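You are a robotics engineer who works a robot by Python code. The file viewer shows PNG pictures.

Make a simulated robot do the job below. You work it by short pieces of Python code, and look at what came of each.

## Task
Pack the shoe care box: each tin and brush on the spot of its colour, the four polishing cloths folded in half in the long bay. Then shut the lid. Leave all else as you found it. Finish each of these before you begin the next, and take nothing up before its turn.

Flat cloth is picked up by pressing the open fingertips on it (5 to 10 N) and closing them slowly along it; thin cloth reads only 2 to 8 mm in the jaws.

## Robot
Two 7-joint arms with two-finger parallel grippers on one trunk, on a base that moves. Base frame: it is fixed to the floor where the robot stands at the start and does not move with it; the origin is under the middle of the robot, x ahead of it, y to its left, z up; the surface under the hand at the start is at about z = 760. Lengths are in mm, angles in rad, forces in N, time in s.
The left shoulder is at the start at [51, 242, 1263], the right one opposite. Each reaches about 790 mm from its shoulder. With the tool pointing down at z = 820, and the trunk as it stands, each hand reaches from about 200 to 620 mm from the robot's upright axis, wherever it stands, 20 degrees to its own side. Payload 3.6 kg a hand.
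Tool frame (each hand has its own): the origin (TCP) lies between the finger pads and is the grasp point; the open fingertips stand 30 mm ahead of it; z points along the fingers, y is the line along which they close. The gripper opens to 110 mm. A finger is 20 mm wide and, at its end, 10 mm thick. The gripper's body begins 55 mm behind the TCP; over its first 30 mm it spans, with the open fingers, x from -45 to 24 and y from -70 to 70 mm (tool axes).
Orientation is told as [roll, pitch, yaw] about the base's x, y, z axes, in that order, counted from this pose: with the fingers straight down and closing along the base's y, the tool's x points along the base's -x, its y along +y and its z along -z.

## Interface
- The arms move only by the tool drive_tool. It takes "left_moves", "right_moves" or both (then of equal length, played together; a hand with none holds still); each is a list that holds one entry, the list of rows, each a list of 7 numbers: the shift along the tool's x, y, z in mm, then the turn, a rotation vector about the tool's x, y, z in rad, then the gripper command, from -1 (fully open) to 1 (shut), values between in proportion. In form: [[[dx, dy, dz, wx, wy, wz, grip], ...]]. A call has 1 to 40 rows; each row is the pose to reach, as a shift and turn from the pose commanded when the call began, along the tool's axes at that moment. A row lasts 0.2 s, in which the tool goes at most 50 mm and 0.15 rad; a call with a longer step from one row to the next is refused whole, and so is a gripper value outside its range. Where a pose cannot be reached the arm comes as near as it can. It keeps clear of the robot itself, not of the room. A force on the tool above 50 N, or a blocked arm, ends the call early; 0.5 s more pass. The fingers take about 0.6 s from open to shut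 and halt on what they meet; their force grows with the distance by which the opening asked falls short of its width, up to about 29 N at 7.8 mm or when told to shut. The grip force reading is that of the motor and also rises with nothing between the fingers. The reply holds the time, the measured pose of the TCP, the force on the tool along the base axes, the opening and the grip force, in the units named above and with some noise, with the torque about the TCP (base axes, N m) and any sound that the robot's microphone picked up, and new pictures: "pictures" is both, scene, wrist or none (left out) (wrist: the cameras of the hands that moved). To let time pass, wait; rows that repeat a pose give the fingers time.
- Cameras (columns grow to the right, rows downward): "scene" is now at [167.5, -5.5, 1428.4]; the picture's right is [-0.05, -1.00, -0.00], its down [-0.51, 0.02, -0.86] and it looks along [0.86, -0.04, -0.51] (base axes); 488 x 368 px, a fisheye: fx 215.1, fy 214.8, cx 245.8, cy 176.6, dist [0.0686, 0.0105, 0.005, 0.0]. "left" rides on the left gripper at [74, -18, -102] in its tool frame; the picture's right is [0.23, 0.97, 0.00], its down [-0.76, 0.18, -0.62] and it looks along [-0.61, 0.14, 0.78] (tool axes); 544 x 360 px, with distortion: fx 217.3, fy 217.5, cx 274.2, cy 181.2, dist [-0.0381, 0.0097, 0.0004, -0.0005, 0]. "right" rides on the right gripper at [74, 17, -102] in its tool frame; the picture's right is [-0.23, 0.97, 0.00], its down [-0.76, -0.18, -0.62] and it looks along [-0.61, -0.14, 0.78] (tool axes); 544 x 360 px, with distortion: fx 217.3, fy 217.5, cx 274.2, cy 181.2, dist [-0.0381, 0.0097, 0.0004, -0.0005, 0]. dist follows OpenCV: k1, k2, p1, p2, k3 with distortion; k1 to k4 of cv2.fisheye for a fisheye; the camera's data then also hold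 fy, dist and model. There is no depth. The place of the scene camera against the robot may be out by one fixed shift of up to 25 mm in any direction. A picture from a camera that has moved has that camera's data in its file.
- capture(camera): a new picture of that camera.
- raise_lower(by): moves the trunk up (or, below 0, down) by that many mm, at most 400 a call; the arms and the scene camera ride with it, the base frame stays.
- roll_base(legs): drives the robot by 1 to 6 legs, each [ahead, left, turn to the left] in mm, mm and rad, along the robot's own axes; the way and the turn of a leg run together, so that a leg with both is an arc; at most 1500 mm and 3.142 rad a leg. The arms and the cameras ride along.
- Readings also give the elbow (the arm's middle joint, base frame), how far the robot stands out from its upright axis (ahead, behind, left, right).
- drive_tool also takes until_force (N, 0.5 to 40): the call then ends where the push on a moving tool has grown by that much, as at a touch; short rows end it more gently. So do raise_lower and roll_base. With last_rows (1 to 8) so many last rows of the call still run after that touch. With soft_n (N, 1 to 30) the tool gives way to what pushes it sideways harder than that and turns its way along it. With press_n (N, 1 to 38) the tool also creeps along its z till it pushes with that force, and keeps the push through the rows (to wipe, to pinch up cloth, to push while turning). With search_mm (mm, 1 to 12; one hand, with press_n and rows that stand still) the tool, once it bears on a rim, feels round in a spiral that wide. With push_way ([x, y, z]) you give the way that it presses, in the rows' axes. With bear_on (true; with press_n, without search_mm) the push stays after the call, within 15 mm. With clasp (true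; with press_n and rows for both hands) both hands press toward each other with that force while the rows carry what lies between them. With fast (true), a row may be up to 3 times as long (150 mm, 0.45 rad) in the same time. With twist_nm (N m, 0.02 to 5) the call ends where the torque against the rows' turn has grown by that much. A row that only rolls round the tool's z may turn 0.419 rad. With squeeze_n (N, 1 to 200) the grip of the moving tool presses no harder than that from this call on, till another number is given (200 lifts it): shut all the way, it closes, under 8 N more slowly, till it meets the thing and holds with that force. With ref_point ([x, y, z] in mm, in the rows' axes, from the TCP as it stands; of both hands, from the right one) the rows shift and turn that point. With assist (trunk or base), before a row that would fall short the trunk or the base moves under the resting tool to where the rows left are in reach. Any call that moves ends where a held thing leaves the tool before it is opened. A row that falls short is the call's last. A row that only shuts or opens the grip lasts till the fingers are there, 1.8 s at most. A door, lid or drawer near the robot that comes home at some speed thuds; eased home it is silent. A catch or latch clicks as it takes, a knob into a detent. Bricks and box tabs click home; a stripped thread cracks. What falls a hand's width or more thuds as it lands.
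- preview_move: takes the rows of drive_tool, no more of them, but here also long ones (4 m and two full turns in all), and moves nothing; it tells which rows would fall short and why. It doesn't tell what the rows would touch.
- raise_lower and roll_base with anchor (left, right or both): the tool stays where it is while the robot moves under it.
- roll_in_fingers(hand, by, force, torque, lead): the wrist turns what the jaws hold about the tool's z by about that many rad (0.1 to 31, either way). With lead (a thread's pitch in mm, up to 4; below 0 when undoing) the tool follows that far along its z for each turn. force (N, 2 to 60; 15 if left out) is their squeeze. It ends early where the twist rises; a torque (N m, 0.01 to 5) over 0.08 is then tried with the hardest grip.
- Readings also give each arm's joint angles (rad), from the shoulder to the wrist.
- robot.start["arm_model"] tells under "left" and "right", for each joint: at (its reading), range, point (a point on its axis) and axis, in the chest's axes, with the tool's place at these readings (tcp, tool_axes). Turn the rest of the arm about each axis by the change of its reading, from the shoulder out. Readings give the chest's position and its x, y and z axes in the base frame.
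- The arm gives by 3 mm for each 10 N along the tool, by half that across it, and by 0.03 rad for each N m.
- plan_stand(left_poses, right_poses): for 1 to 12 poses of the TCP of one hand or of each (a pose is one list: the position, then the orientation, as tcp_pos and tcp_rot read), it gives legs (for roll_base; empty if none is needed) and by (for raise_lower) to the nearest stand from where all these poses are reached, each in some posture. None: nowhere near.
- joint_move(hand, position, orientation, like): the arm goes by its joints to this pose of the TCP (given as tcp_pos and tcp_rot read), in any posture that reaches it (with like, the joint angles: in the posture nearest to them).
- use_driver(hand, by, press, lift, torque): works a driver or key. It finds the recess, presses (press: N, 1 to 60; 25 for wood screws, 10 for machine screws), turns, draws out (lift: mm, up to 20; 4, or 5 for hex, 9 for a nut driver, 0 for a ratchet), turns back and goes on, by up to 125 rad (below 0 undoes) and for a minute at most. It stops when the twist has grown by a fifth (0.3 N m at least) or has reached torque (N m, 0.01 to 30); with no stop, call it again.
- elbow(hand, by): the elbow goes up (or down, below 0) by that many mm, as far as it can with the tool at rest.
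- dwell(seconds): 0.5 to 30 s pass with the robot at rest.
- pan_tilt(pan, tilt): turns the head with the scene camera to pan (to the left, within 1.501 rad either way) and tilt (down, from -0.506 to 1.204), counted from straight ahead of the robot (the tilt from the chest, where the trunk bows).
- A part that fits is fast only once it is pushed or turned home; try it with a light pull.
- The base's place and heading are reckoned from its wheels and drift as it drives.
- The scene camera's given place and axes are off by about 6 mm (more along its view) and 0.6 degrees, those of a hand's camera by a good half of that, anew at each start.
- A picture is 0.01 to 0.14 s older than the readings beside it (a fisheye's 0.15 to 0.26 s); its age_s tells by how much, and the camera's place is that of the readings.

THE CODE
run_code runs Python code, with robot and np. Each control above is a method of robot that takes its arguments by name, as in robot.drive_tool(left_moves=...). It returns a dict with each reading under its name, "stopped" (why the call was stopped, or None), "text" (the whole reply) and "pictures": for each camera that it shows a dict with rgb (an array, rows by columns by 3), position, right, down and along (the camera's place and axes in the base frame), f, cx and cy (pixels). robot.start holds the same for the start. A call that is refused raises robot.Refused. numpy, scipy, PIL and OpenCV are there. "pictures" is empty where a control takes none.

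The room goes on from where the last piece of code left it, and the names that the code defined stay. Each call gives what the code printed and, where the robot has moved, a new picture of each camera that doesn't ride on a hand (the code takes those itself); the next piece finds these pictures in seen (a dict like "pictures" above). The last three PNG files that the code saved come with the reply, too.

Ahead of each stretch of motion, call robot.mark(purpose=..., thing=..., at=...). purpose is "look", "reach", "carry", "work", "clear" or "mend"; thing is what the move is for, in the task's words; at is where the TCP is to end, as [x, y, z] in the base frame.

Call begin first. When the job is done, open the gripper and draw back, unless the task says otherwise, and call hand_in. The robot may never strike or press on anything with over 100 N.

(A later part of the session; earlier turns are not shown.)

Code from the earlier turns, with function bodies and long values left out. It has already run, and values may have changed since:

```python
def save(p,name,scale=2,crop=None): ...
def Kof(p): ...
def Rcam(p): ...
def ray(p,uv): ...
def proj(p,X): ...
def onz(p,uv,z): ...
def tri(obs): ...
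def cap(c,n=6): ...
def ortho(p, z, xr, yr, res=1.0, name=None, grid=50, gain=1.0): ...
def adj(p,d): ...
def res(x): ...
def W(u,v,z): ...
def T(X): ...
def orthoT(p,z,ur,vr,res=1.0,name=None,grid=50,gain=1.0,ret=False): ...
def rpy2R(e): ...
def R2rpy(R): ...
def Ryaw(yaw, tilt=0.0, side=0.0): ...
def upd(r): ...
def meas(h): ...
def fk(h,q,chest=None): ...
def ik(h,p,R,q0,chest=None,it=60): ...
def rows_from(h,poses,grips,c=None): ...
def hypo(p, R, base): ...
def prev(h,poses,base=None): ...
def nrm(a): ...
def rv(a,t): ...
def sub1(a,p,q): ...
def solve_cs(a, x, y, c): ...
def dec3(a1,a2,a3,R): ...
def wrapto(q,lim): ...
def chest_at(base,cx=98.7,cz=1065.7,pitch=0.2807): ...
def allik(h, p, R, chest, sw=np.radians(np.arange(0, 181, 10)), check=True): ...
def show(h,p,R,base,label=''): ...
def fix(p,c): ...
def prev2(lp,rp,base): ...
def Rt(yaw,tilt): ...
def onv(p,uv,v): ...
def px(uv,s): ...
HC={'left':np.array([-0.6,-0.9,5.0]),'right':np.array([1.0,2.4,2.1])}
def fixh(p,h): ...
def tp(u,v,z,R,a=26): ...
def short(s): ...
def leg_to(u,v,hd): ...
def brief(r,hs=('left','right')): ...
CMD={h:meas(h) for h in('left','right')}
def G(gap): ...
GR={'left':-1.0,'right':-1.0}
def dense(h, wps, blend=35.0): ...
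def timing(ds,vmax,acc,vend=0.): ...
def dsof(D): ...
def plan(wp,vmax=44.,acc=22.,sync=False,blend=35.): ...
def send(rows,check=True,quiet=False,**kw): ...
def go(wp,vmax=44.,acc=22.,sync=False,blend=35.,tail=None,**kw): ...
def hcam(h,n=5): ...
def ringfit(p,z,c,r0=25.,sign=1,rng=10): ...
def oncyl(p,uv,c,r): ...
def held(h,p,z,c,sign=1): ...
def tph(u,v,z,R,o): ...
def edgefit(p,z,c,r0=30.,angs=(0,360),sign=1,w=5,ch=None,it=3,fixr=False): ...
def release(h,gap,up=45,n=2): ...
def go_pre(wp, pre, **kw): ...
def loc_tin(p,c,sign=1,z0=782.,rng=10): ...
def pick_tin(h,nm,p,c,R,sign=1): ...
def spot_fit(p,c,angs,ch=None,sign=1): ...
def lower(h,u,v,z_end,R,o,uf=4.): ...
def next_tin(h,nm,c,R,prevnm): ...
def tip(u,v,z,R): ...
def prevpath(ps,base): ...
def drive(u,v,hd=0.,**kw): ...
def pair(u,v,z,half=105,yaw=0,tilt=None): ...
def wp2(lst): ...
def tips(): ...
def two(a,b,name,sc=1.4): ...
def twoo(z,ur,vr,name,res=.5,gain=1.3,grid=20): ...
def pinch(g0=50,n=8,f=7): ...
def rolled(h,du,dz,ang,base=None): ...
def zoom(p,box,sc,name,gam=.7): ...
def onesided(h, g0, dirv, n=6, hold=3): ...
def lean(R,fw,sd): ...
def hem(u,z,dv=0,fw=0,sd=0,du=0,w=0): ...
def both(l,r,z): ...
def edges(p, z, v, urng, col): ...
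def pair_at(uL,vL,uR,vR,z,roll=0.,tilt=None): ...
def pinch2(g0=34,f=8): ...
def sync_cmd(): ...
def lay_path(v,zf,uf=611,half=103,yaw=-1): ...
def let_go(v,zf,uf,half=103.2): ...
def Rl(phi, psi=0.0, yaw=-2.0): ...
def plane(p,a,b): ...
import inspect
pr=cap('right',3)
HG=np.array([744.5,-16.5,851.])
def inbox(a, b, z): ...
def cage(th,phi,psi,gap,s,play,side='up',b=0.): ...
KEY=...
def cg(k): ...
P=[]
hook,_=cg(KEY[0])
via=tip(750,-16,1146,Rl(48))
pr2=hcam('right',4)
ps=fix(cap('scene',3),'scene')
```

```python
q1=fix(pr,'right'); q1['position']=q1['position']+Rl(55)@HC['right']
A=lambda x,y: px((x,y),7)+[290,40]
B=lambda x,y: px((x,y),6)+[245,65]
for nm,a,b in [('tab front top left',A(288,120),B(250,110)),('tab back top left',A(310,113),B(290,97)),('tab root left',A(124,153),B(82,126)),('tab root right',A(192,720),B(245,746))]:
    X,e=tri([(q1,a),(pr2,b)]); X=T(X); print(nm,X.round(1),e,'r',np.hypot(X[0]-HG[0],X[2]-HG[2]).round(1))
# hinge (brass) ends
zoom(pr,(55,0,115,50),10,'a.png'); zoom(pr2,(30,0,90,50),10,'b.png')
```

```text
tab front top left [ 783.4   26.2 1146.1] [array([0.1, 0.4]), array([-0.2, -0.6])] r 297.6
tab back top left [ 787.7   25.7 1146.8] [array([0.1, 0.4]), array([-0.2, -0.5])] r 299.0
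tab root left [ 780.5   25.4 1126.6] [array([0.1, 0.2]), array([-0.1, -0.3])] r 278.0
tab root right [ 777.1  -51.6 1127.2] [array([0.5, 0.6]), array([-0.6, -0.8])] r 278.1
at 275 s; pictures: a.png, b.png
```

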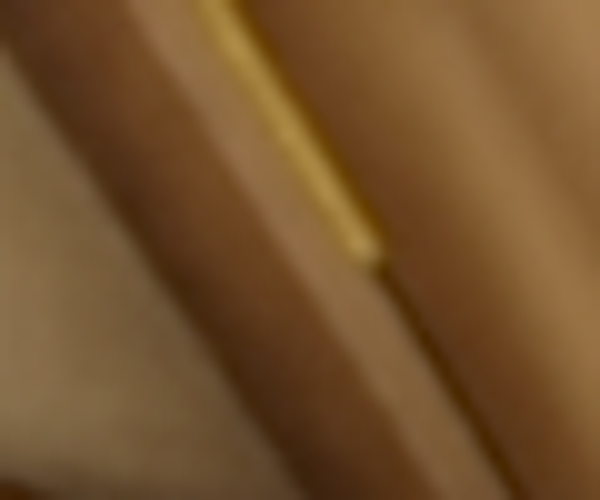

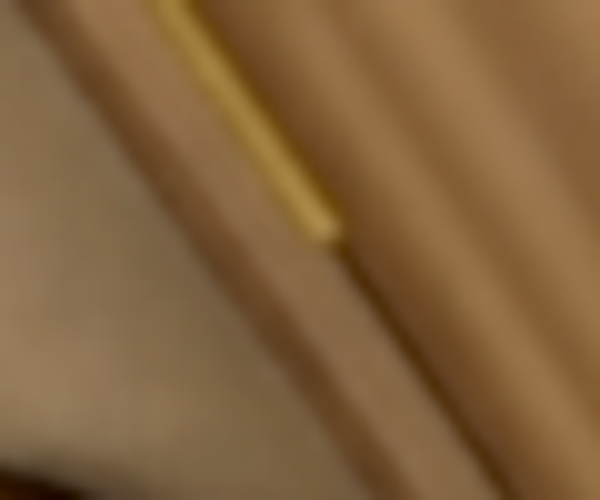

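```python
X,e=tri([(q1,px((372,258),10)+[55,0]),(pr2,px((330,238),10)+[30,0])]); print(T(X).round(1),e)
for z in (848,851,854): print(z,T(onz(q1,px((372,258),10)+[55,0],z)).round(1),T(onz(pr2,px((330,238),10)+[30,0],z)).round(1))
# fingertip check in the hand picture
p,R=meas('right')
for sy in (-29,29):
    print([ (proj(pr2,p+R@np.array([sx,sy,30.]))*2+.5).round(0) for sx in (-10,10)])
```

```text
[746.4 104.5 855.3] [array([0.3, 0.5]), array([-0.3, -0.6])]
848 [749.2 105.8 848. ] [747.2 104.9 848. ]
851 [748.1 105.5 851. ] [746.8 104.5 851. ]
854 [746.9 105.2 854. ] [746.4 104.2 854. ]
[array([472., 342.]), array([452., 295.])]
[array([629., 311.]), array([622., 259.])]
at 275 s; pictures: none, as the robot has not moved
```

```python
from scipy.interpolate import PchipInterpolator
HG=np.array([742.3,-16.5,851.5]); RT=297.3; TH=6.
KEY=np.array([(97.6,45,0,58,10,6.6,0),(96,45,0.3,55,17,1,0),(88,45,3,44,19,0,0),(80,45,7,35,20,0,0),(70,45,14,27,21,0,-1),(60,46,22,22,22,1,-3),(50,48,30,20,22,3,-4),(40,52,37,19,22,4,-6),(30,56,43,19,22,5,-7),(20,60,46,19,21,6,-8),(13,63,46,19,20,7,-8)],float)
Kf=PchipInterpolator(KEY[::-1,0],KEY[::-1],axis=0)
steps=np.array([1.2,2,3,4]+[4.6]*14+[4,3,2,1.]); steps*= (97.6-13)/steps.sum()
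ths=97.6-np.cumsum(steps); ks=[Kf(max(t,13)) for t in ths]
P=[cg(k)[0] for k in ks]; gs=[G(k[3]) for k in ks]
for k in ks[::2]:
    p,i=cg(k); print(k.round(1),{a:np.round(b,1).tolist() for a,b in i.items()})
rows=rows_from('right',P,gs)
d=np.diff(np.r_[[[0]*7],rows],axis=0); print(np.linalg.norm(d[:,:3],axis=1).round(0),np.linalg.norm(d[:,3:6],axis=1).max())
robot.mark(purpose='work',thing='lid',at=list(P[-1][0]))
r=send({'right':rows}); print(r['text'][:900])
pr3=hcam('right',4); save(pr3,'r.png',2)
ps=fix(cap('scene',3),'scene'); save(ps,'s.png',2)
```

```text
[96.4 45.   0.2 55.7 16.2  1.6  0. ] {'lo': [245.0, -15.1], 'up': [288.5, 19.6], 'upo': 801.1, 'edge_lo': 50.3, 'edge_up': 1.6}
[91.4 45.   1.7 48.3 18.5  0.1  0. ] {'lo': [249.6, -13.8], 'up': [284.6, 19.5], 'upo': 775.8, 'edge_lo': 44.0, 'edge_up': 0.1}
[82.8 45.   5.4 37.9 19.7  0.   0. ] {'lo': [258.5, -11.8], 'up': [281.7, 18.1], 'upo': 732.0, 'edge_lo': 33.1, 'edge_up': 0.0}
[73.6 45.  11.3 29.5 20.6  0.  -0.5] {'lo': [265.1, -10.0], 'up': [279.2, 15.9], 'upo': 685.8, 'edge_lo': 24.2, 'edge_up': -0.0}
[64.4 45.4 18.4 23.8 21.7  0.4 -2.1] {'lo': [269.0, -8.6], 'up': [277.0, 13.7], 'upo': 642.0, 'edge_lo': 17.7, 'edge_up': 0.4}
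[55.2 46.8 25.9 20.8 22.   2.  -3.5] {'lo': [271.9, -7.9], 'up': [276.2, 12.5], 'upo': 601.8, 'edge_lo': 13.0, 'edge_up': 2.0}
[46.  49.4 32.9 19.5 22.   3.4 -4.8] {'lo': [273.9, -7.9], 'up': [275.7, 11.5], 'upo': 565.6, 'edge_lo': 10.0, 'edge_up': 3.4}
[36.8 53.3 39.1 19.  22.   4.3 -6.4] {'lo': [275.3, -8.6], 'up': [275.3, 10.4], 'upo': 534.0, 'edge_lo': 8.7, 'edge_up': 4.3}
[27.6 57.  44.  19.  21.9  5.2 -7.3] {'lo': [276.8, -9.8], 'up': [275.0, 9.1], 'upo': 508.3, 'edge_lo': 7.8, 'edge_up': 5.2}
[19.  60.4 46.  19.  20.9  6.1 -8. ] {'lo': [279.1, -10.5], 'up': [275.7, 8.2], 'upo': 489.3, 'edge_lo': 7.0, 'edge_up': 6.1}
[14.  62.6 46.  19.  20.2  6.8 -8. ] {'lo': [280.5, -10.5], 'up': [276.1, 8.0], 'upo': 480.9, 'edge_lo': 6.3, 'edge_up': 6.8}
[ 8.  9. 14. 19. 22. 22. 22. 22. 22. 23. 23. 23. 23. 24. 24. 24. 24. 24. 20. 15. 10.  5.] 0.06670556029338429
right 22 rows; off [-1.   0.2  0.1] [-0.002  0.003 -0.001]
t 279.9 stopped: None base [42.4, 237.7, -0.174] chest [139.4, 216.0, 1064.8]
  right T [443.8 -35.5 925.7] rpy [ 70.3  19.  -49.4] F [-2.3, 0.0, -0.7] gap 19.6 gf 0.9 q [ 1.67  1.76 -1.71  2.41 -0.8   0.2  -2.35] elb [  85. -317. 1061.]
   right joints allow a turn about the tool's z of [6.283, -0.873]
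t: 279.9
left_tcp_pos: [515.0, 459.7, 959.4]
left_tcp_rot: [0.004, 0.002, 1.053]
left_wrist_force: [-0.2, 0.1, 0.4]
left_wrist_torque: [0.0, -0.03, 0.0]
left_finger_gap: 49.3
left_grip_force: 0.0
left_joint angles: [2.562, 1.19, -2.063, 2.19, -1.883, 1.916, -1.595]
left_elbow: [363.1, 706.0, 1139.9]
right_tcp_pos: [431.4, -110.1, 925.7]
right_tcp_rot: [1.227, 0.332, -1.033]
right_wrist_force: [-2.3, 0.0, -0.7]
right_wrist_torque: [-0.12, 0.06, -0.08]
right_finger_gap: 19.6
right_grip_force: 0.9
right_joint angles: [1.669, 1.763, -1.712, 2.41, -0.803, 0.201, -2.354]
right_elbow: [29.9, -327.0, 1060.8]
right joints allow a turn about the tool's z of: [6.283, -0.873]
trunk travel left (down, up): [-178.0, 585.0]
robot x, y, heading: [42.4, 237.7, -0.174]
stands out: [490.0, 290.0, 590.0, 620.0]
chest position: [139.4, 216.0, 1064.8]
chest axes: [[0.9457, -0.1689, -0.2777], [0.1759, 0.9844,
at 280 s; pictures: scene, r.png, s.png
```

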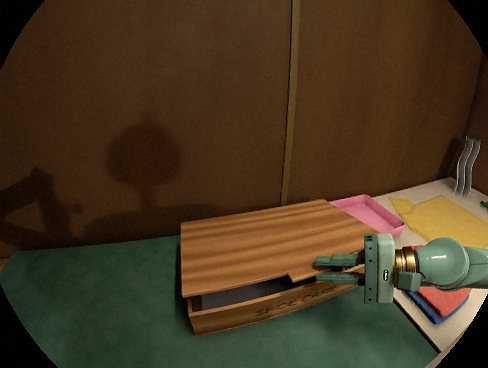

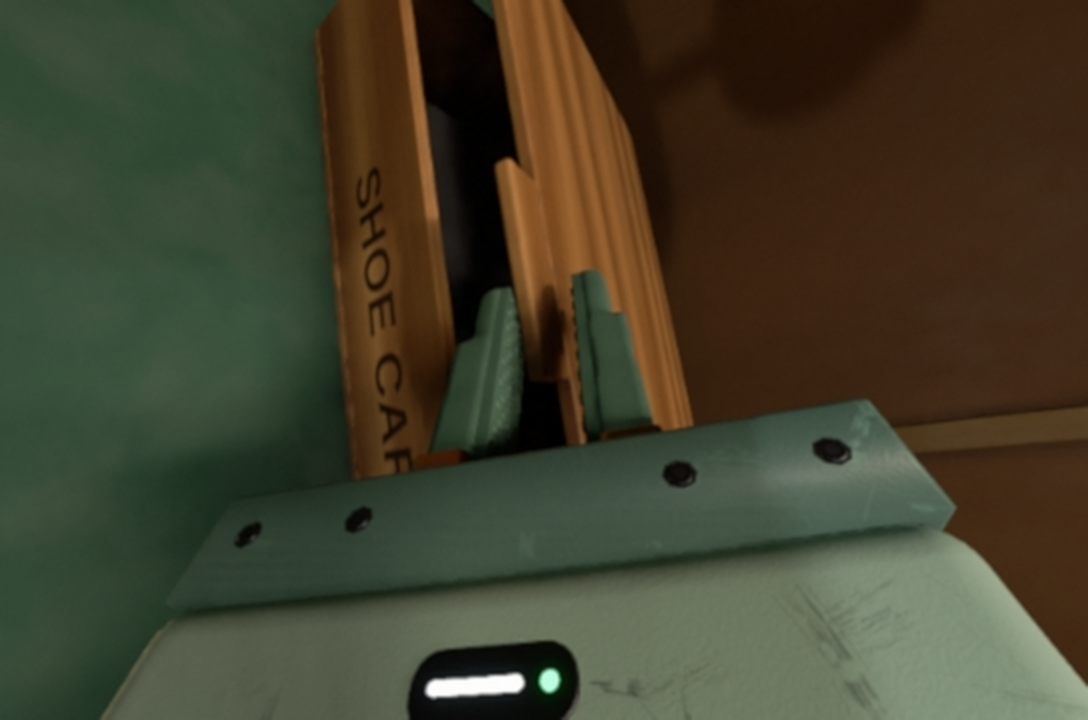

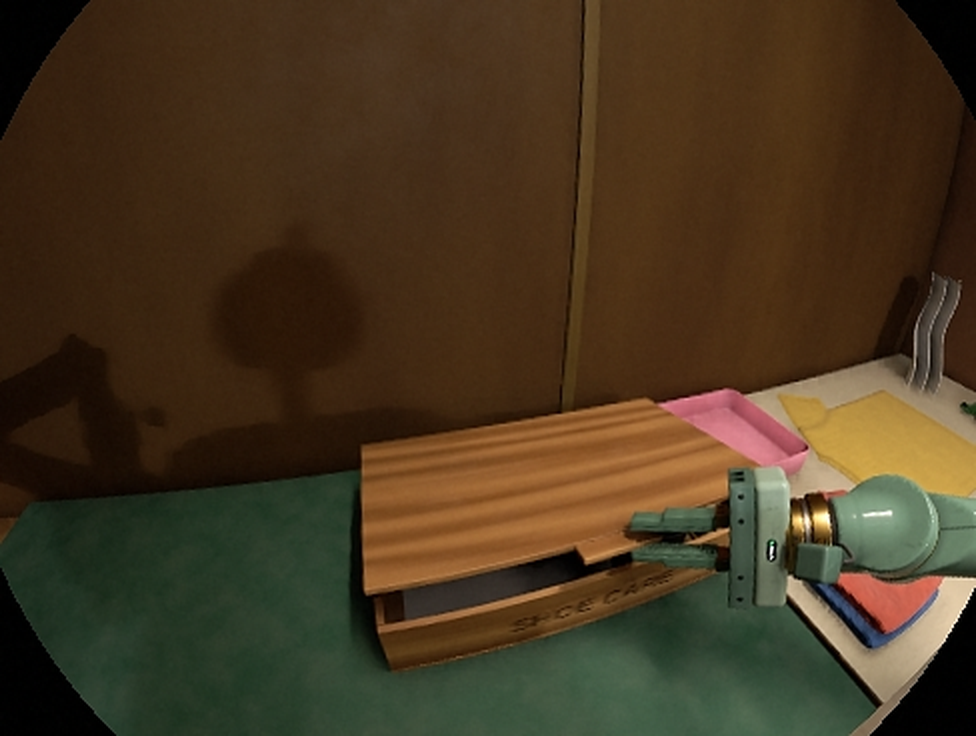

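```python
from PIL import Image, ImageDraw
def over(p,box,sc,name,lines):
    im=Image.fromarray(p['rgb']).crop(box); im=im.resize((im.width*sc,im.height*sc),Image.BICUBIC); d=ImageDraw.Draw(im)
    for pts,c in lines:
        pts=np.array(pts); dd=np.concatenate([np.linspace(a,b,12) for a,b in zip(pts[:-1],pts[1:])])
        uv=(proj(p,dd)-box[:2]+.5)*sc-.5; d.line([tuple(x) for x in uv],fill=c,width=1)
    im.save(name)
def lidpt(th,r,n,b):
    t=np.radians(th); return W(*inbox(-np.cos(t)*r+np.sin(t)*n,b,np.sin(t)*r+np.cos(t)*n))
p,R=meas('right')
th=11.8
L=[([lidpt(th,277,6,200),lidpt(th,277,6,42),lidpt(th,RT,6,42),lidpt(th,RT,6,-37),lidpt(th,277,6,-37),lidpt(th,277,6,-200)],'yellow'),
   ([W(*inbox(-274,220,-3.5)),W(*inbox(-274,-220,-3.5))],'cyan')]
for sy in (-9.8,9.8): L.append(([p+R@np.array(x) for x in [(-10,sy,0),(-10,sy,30),(10,sy,30),(10,sy,0)]],'red'))
over(pr3,(190,40,340,240),5,'a.png',L); over(ps,(270,245,360,300),10,'b.png',L)
zoom(pr3,(190,40,340,240),5,'c.png')
```

```text
at 280 s; pictures: a.png, b.png, c.png
```

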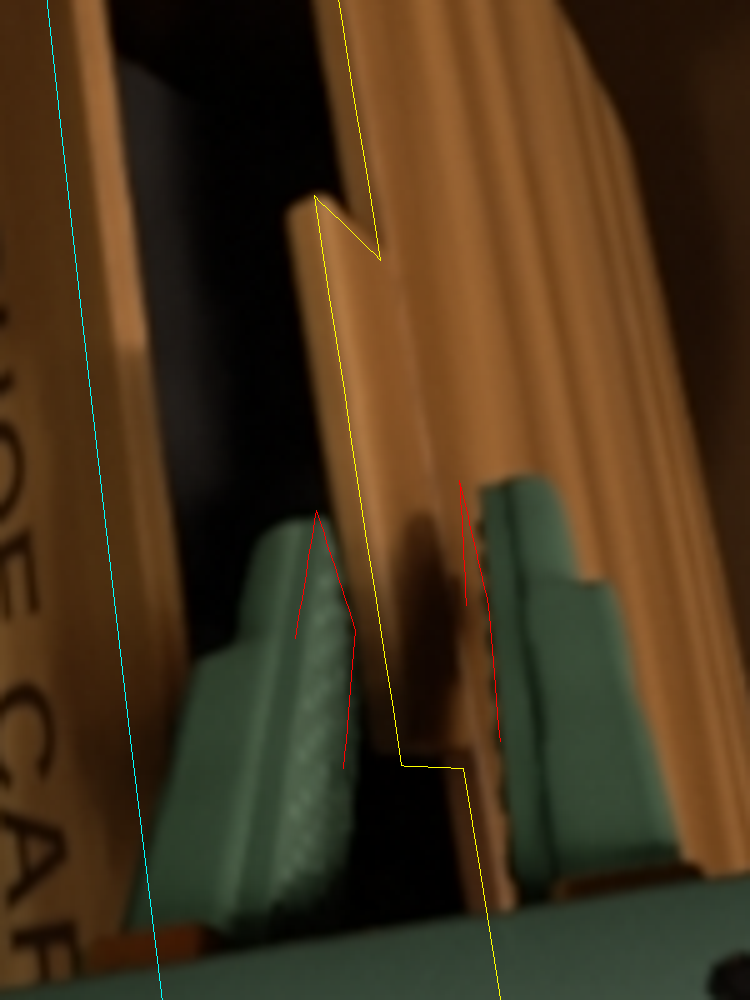

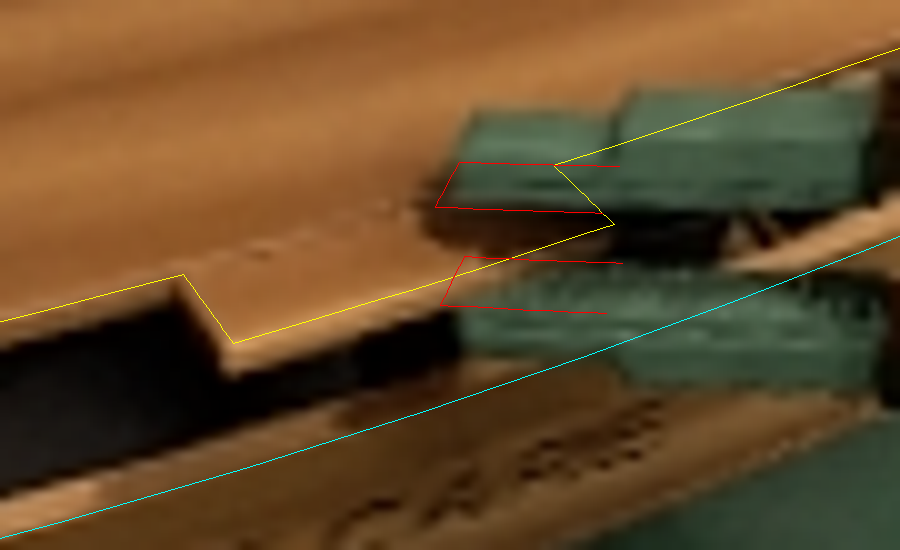

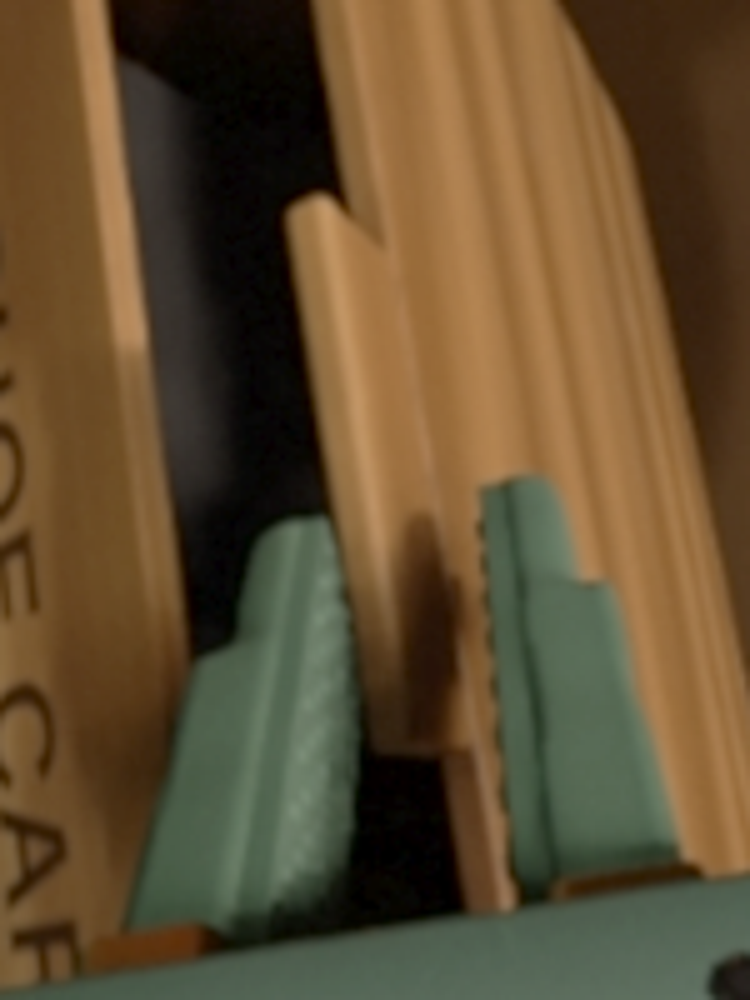

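```python
from scipy.optimize import least_squares
hp=[px(x,5)+[190,40] for x in [(75,10),(95,180),(116,345)]]
sp=[px(x,10)+[270,245] for x in [(5,528),(100,502),(300,442)]]
def dist(p,uvs,a,z):
    pts=np.array([W(*inbox(a,b,z)) for b in np.linspace(-150,220,150)]); uv=proj(p,pts); out=[]
    for q in uvs:
        i=np.argmin(np.linalg.norm(uv-q,axis=1)); i=min(i,len(uv)-2); t=nrm(uv[i+1]-uv[i]); out.append(t[0]*(q-uv[i])[1]-t[1]*(q-uv[i])[0])
    return out
s=least_squares(lambda x: dist(pr3,hp,*x)+dist(ps,sp,*x),[-274,0],diff_step=None,x_scale=1); print(s.x,s.fun.round(2))
for a in (-280,-277,-274,-270,-265):
    s=least_squares(lambda x: dist(pr3,hp,a,x[0]),[1.]); print(a,s.x,s.fun.round(2))
```

```text
[-281.837   13.673] [-0.22 -0.09  0.3  -0.01 -0.03  0.04]
-280 [11.552] [-0.22 -0.09  0.3 ]
-277 [8.086] [-0.22 -0.09  0.3 ]
-274 [4.621] [-0.22 -0.09  0.3 ]
-270 [0.001] [-0.22 -0.09  0.3 ]
-265 [-5.775] [-0.22 -0.09  0.3 ]
at 280 s; pictures: none, as the robot has not moved
```

```python
K2=np.array([(13,63,46,19,20,7,-8),(8,65,46,19,17,7.5,-6),(3,66,46,19,15,8,-5),(-5,66,46,19,15,8,-5)],float)
Kf2=PchipInterpolator(K2[::-1,0],K2[::-1],axis=0)
ths=np.r_[12.6,np.arange(11.8,3.9,-0.95),np.arange(3.5,-4.1,-0.55)]
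ks=[Kf2(t) for t in ths]; P=[cg(k)[0] for k in ks]
rows=rows_from('right',P,[GR['right']]*len(P)); print(len(rows))
robot.mark(purpose='work',thing='lid',at=list(cg(Kf2(-1))[0][0]))
r=send({'right':rows},until_force=5); print(r['stopped'],[l for l in r['text'].split('\n') if 'sound' in l or 'hear' in l], tips())
pr4=hcam('right',4); save(pr4,'r.png',2)
ps=fix(cap('scene',3),'scene'); zoom(ps,(160,180,400,350),4,'s.png')
```

```text
24
NOT MOVED: right hand would fall short: row 20, 21, 22, 23, 24 (row 20: joint 3, 7 at its end (1 is at the shoulder); short by 4.0 mm and 0.0 rad; another posture of the arm reaches the last pose; with assist the robot looks for a place from which the rows are in reach)
Traceback (most recent call last):
  File "code94", line 7, in <module>
    r=send({'right':rows},until_force=5); print(r['stopped'],[l for l in r['text'].split('\n') if 'sound' in l or 'hear' in l], tips())
  File "code17", line 43, in send
    if not t.startswith('every'): print('NOT MOVED:',t); raise RuntimeError('short')
                                                         ^^^^^^^^^^^^^^^^^^^^^^^^^^^
RuntimeError: short
at 280 s; pictures: scene
```

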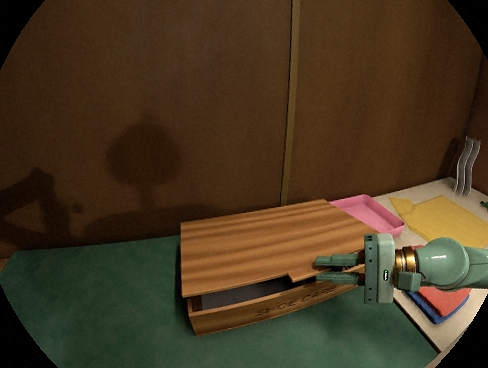

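```python
print([ (i+1,np.round(j['range'],2)) for i,j in enumerate(robot.start['arm_model']['right']['joints'])] if 'joints' in robot.start['arm_model']['right'] else robot.start['arm_model']['right'].keys())
def last(phi,psi,dy=0):
    K2=np.array([(13,63,46,19,20,7,-8),(8,(63+phi)/2,(46+psi)/2,19,17,7.5,-6),(3,phi,psi,19,15,8,-5),(-5,phi,psi,19,15,8,-5)],float)
    Kf2=PchipInterpolator(K2[::-1,0],K2[::-1],axis=0)
    return [cg(Kf2(t))[0] for t in ths]
for phi,psi in [(63,46),(63,40),(66,40),(70,40),(63,35),(66,35),(70,46),(66,52),(60,40)]:
    P=last(phi,psi); wr=T(P[-1][0]-190*P[-1][1][:,2])
    rows=rows_from('right',P,[GR['right']]*len(P))
    print(phi,psi,np.linalg.norm(wr-[120,0,1060]).round(),robot.preview_move(right_moves=[rows])['text'][:150])
```

```text
dict_keys(['at', 'range', 'point', 'axis', 'slides', 'tcp', 'tool_axes'])
63 46 296.0 right hand would fall short: row 24 (row 24: joint 3, 7 at its end (1 is at the shoulder); short by 4.0 mm and 0.0 rad; another posture of the arm rea
63 40 275.0 every row is in reach
66 40 277.0 every row is in reach
70 40 281.0 every row is in reach
63 35 258.0 right hand would fall short: row 10, 11, 12, 13 (row 10: joint 4 at its end (1 is at the shoulder); short by 5.0 mm and 0.017 rad; another posture of 
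66 35 260.0 right hand would fall short: row 10, 11, 12 (row 10: joint 4 at its end (1 is at the shoulder); short by 5.0 mm and 0.017 rad; another posture of the 
70 46 301.0 right hand would fall short: row 14, 15, 16, 17, 18, 19, 20, 21, 22, 23, 24 (row 14: joint 3, 7 at its end (1 is at the shoulder); short by 4.0 mm and
66 52 320.0 right hand would fall short: row 16, 17, 18, 19, 20, 21, 22, 23, 24 (row 16: joint 3, 7 at its end (1 is at the shoulder); short by 5.0 mm and 0.0 rad
60 40 274.0 every row is in reach
at 280 s; pictures: scene
```

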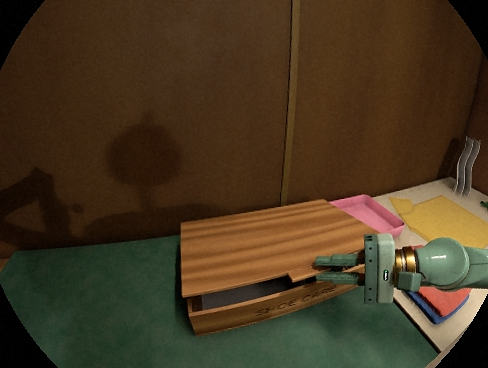

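```python
P=last(65,41)
rows=rows_from('right',P,[GR['right']]*len(P))
robot.mark(purpose='work',thing='lid',at=list(P[-6][0]))
r=send({'right':rows},until_force=5); print(r['stopped'],[l for l in r['text'].split('\n') if 'sound' in l or 'hear' in l], tips())
pr4=hcam('right',4); save(pr4,'r.png',2)
ps=fix(cap('scene',3),'scene'); zoom(ps,(160,180,400,350),4,'s.png')
```

```text
right 24 rows; off [-0.9 -0.2 21. ] [ 0.002 -0.003  0.006]
t 284.2 stopped: stopped in row 19 (right hand): the force on the tool changed by as much as was asked; the commanded pose now lies on the row's line, as far along as the tool got base [42.4, 237.7, -0.174] chest [139.3, 216.3, 1064.7]
  right T [430.2 -30.6 864.2] rpy [ 70.8  16.1 -53.3] F [-1.4, 0.9, 2.6] gap 19.6 gf 0.7 q [ 2.09  1.76 -2.37  2.42 -0.88 -0.01 -2.43] elb [  82. -315. 1030.]
   right joints allow a turn about the tool's z of [6.283, -1.222]
   stopped in row 19 (right hand) the force on the tool changed by as much as was asked; the commanded pose now lies on the row's line, as far along as the tool got
stopped in row 19 (right hand): the force on the tool changed by as much as was asked; the commanded pose now lies on the row's line, as far along as the tool got [] [array([429.5, 540.5, 929.3]), array([451.3, -11.5, 854.7])]
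at 284 s; pictures: scene, r.png, s.png
```

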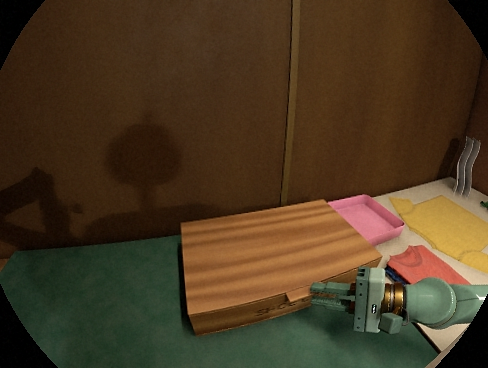

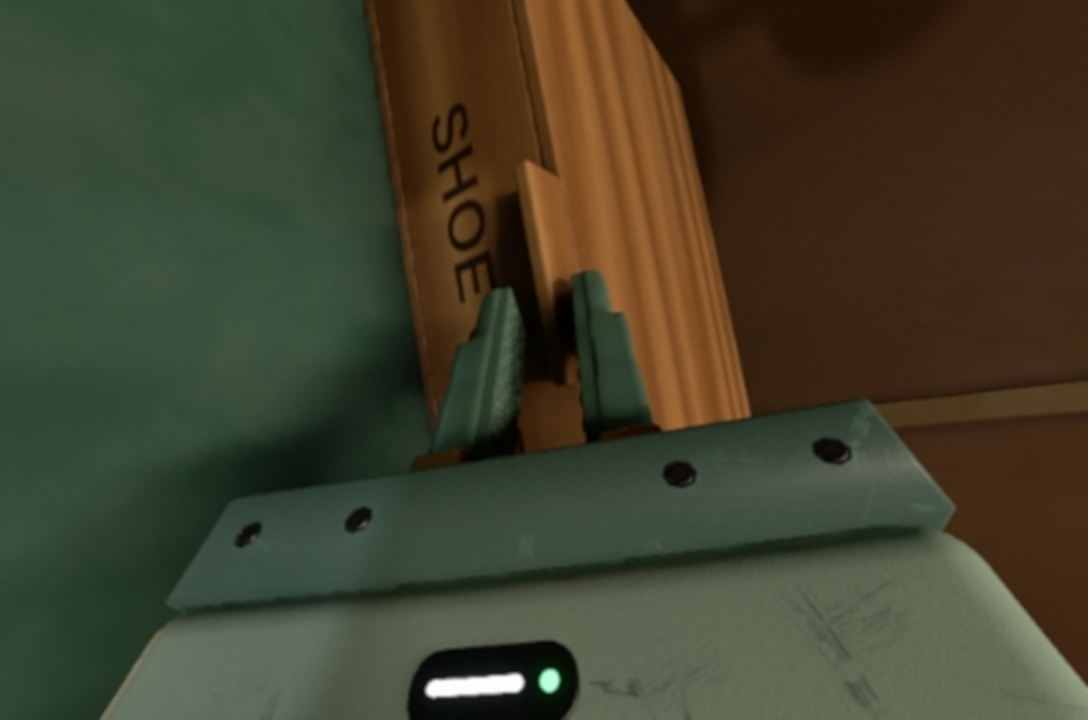

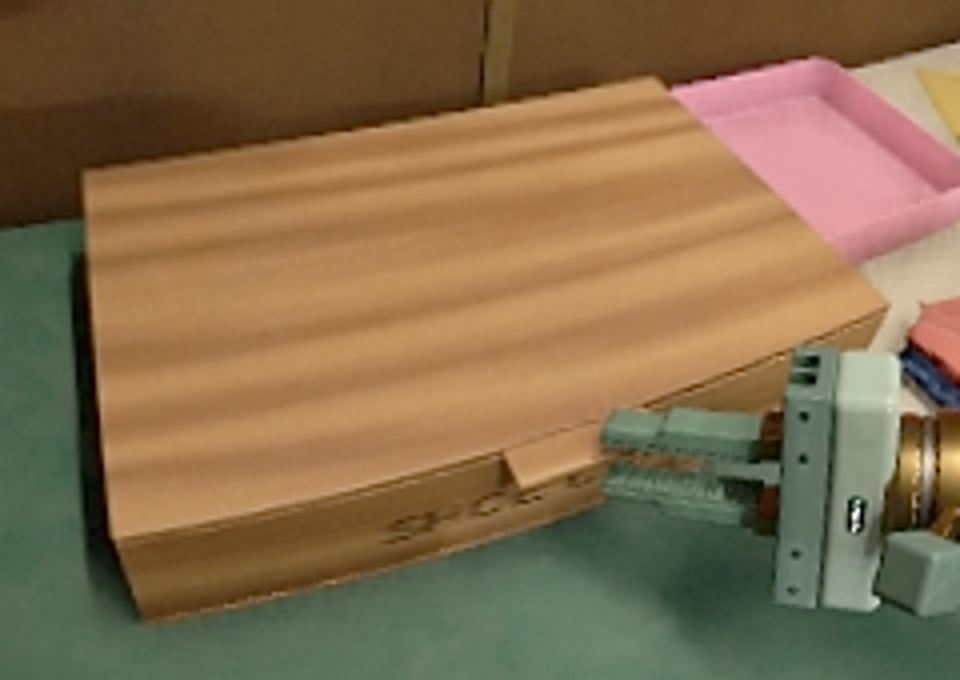

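```python
p,R=CMD['right']
a=p-45*R[:,2]
for end in [tip(400,-130,950,Rl(50,40)),tip(400,-160,960,Rl(45,35)),tip(410,-180,960,Rl(40,30))]:
    wp={'right':[(a,R,G(60),15),(end[0],end[1],-1)]}
    rows=plan(wp,30,12)
    t=robot.preview_move(right_moves=[rows['right']])['text']; print(t[:200])
    if t.startswith('every'): break
else: raise RuntimeError('none')
robot.mark(purpose='clear',thing='lid',at=list(end[0]))
r=send(rows); print(tips(),[l for l in r['text'].split('\n') if 'sound' in l or 'hear' in l])
ps=fix(cap('scene',4),'scene'); save(ps,'s.png',2)
pr5=hcam('right',4); save(pr5,'r.png',2)
pl=hcam('left',4); save(pl,'l.png',2)
```

```text
every row is in reach
right 9 rows; off [-0.2  0.7  0.1] [-0.001  0.002 -0.006]
t 287.2 stopped: None base [42.4, 237.7, -0.174] chest [139.4, 216.1, 1064.8]
  right T [ 381.5 -148.   964.9] rpy [ 57.1  24.4 -59.6] F [-1.3, 0.5, 0.6] gap 107.8 gf 0.1 q [ 1.8   2.13 -1.55  2.3  -0.98  0.89 -2.31] elb [ -24. -284. 1067.]
   right joints allow a turn about the tool's z of [6.283, -0.698]
[array([429.7, 540.3, 929.4]), array([ 399.9, -129.4,  950.1])] []
at 287 s; pictures: scene, s.png, r.png, l.png
```

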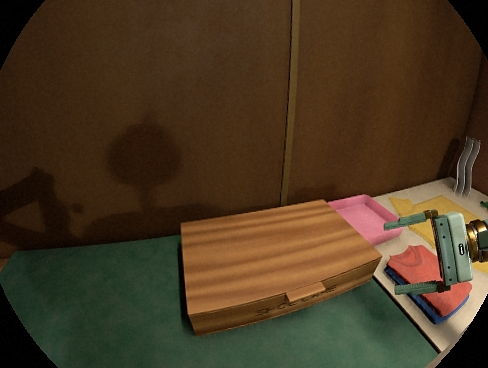

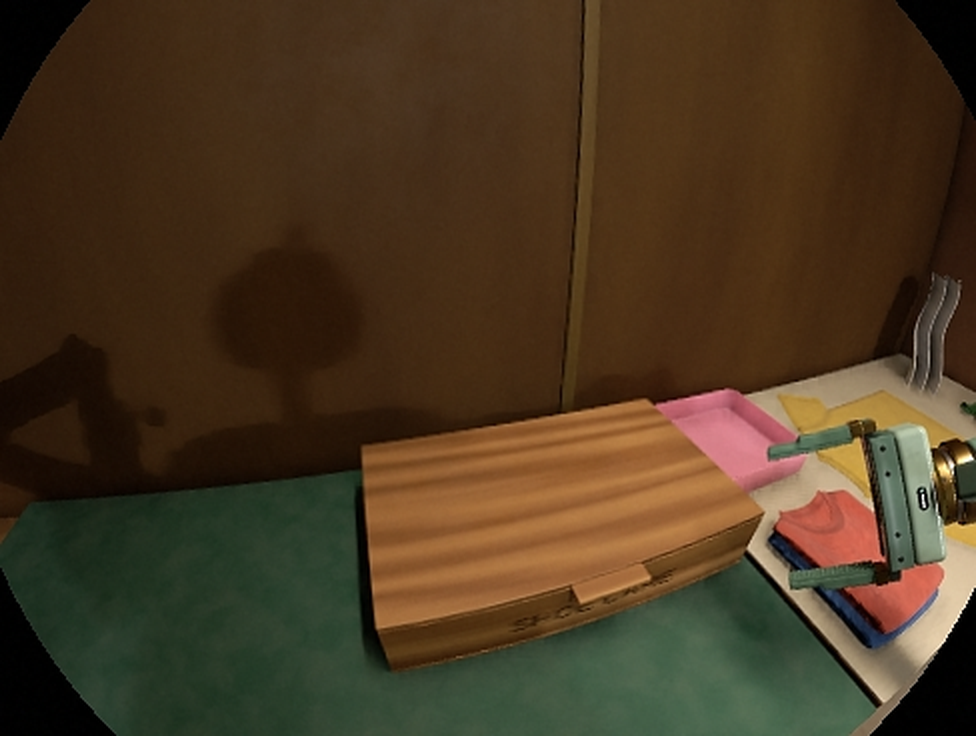

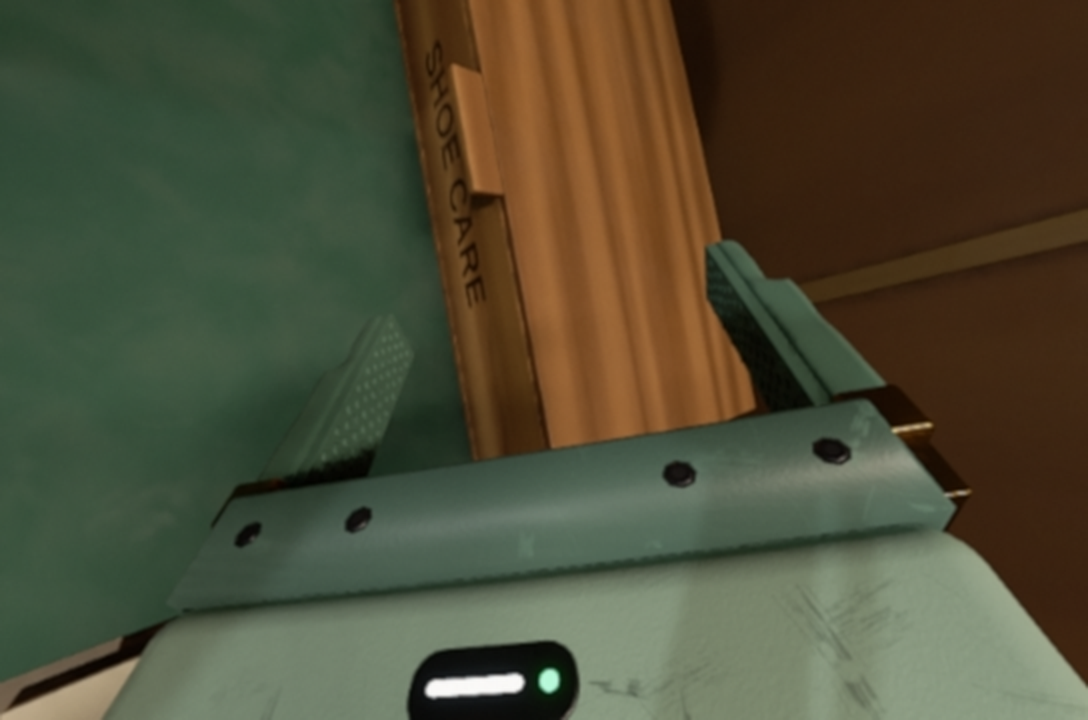

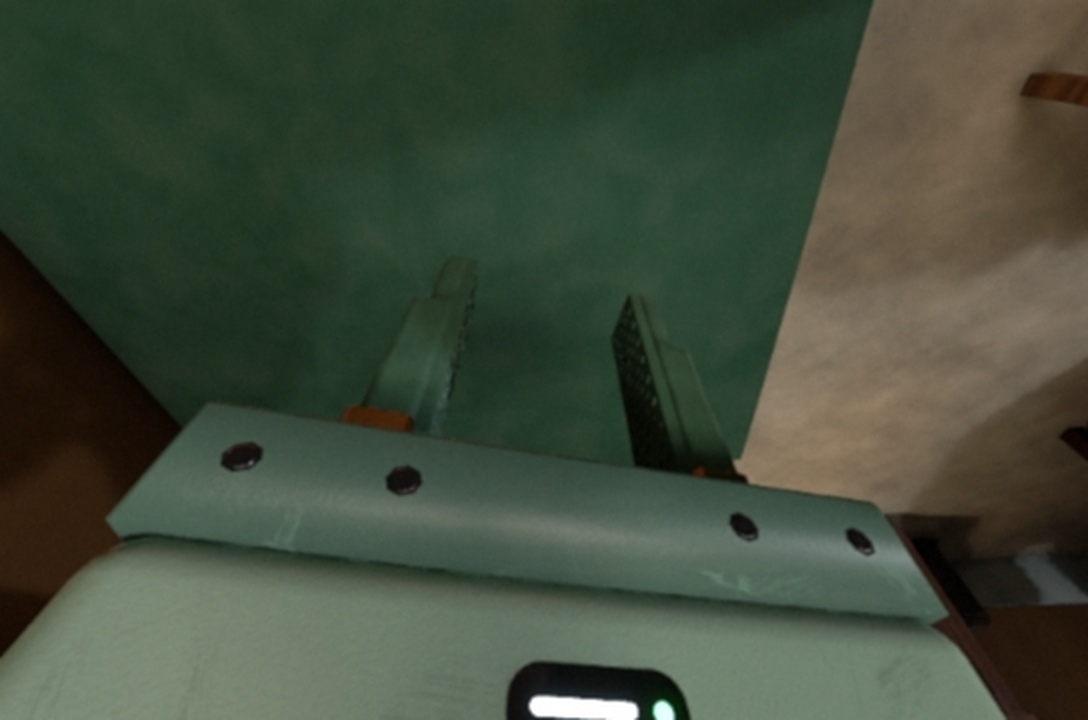

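Request:
hand_in()

```text
Handed in.
```

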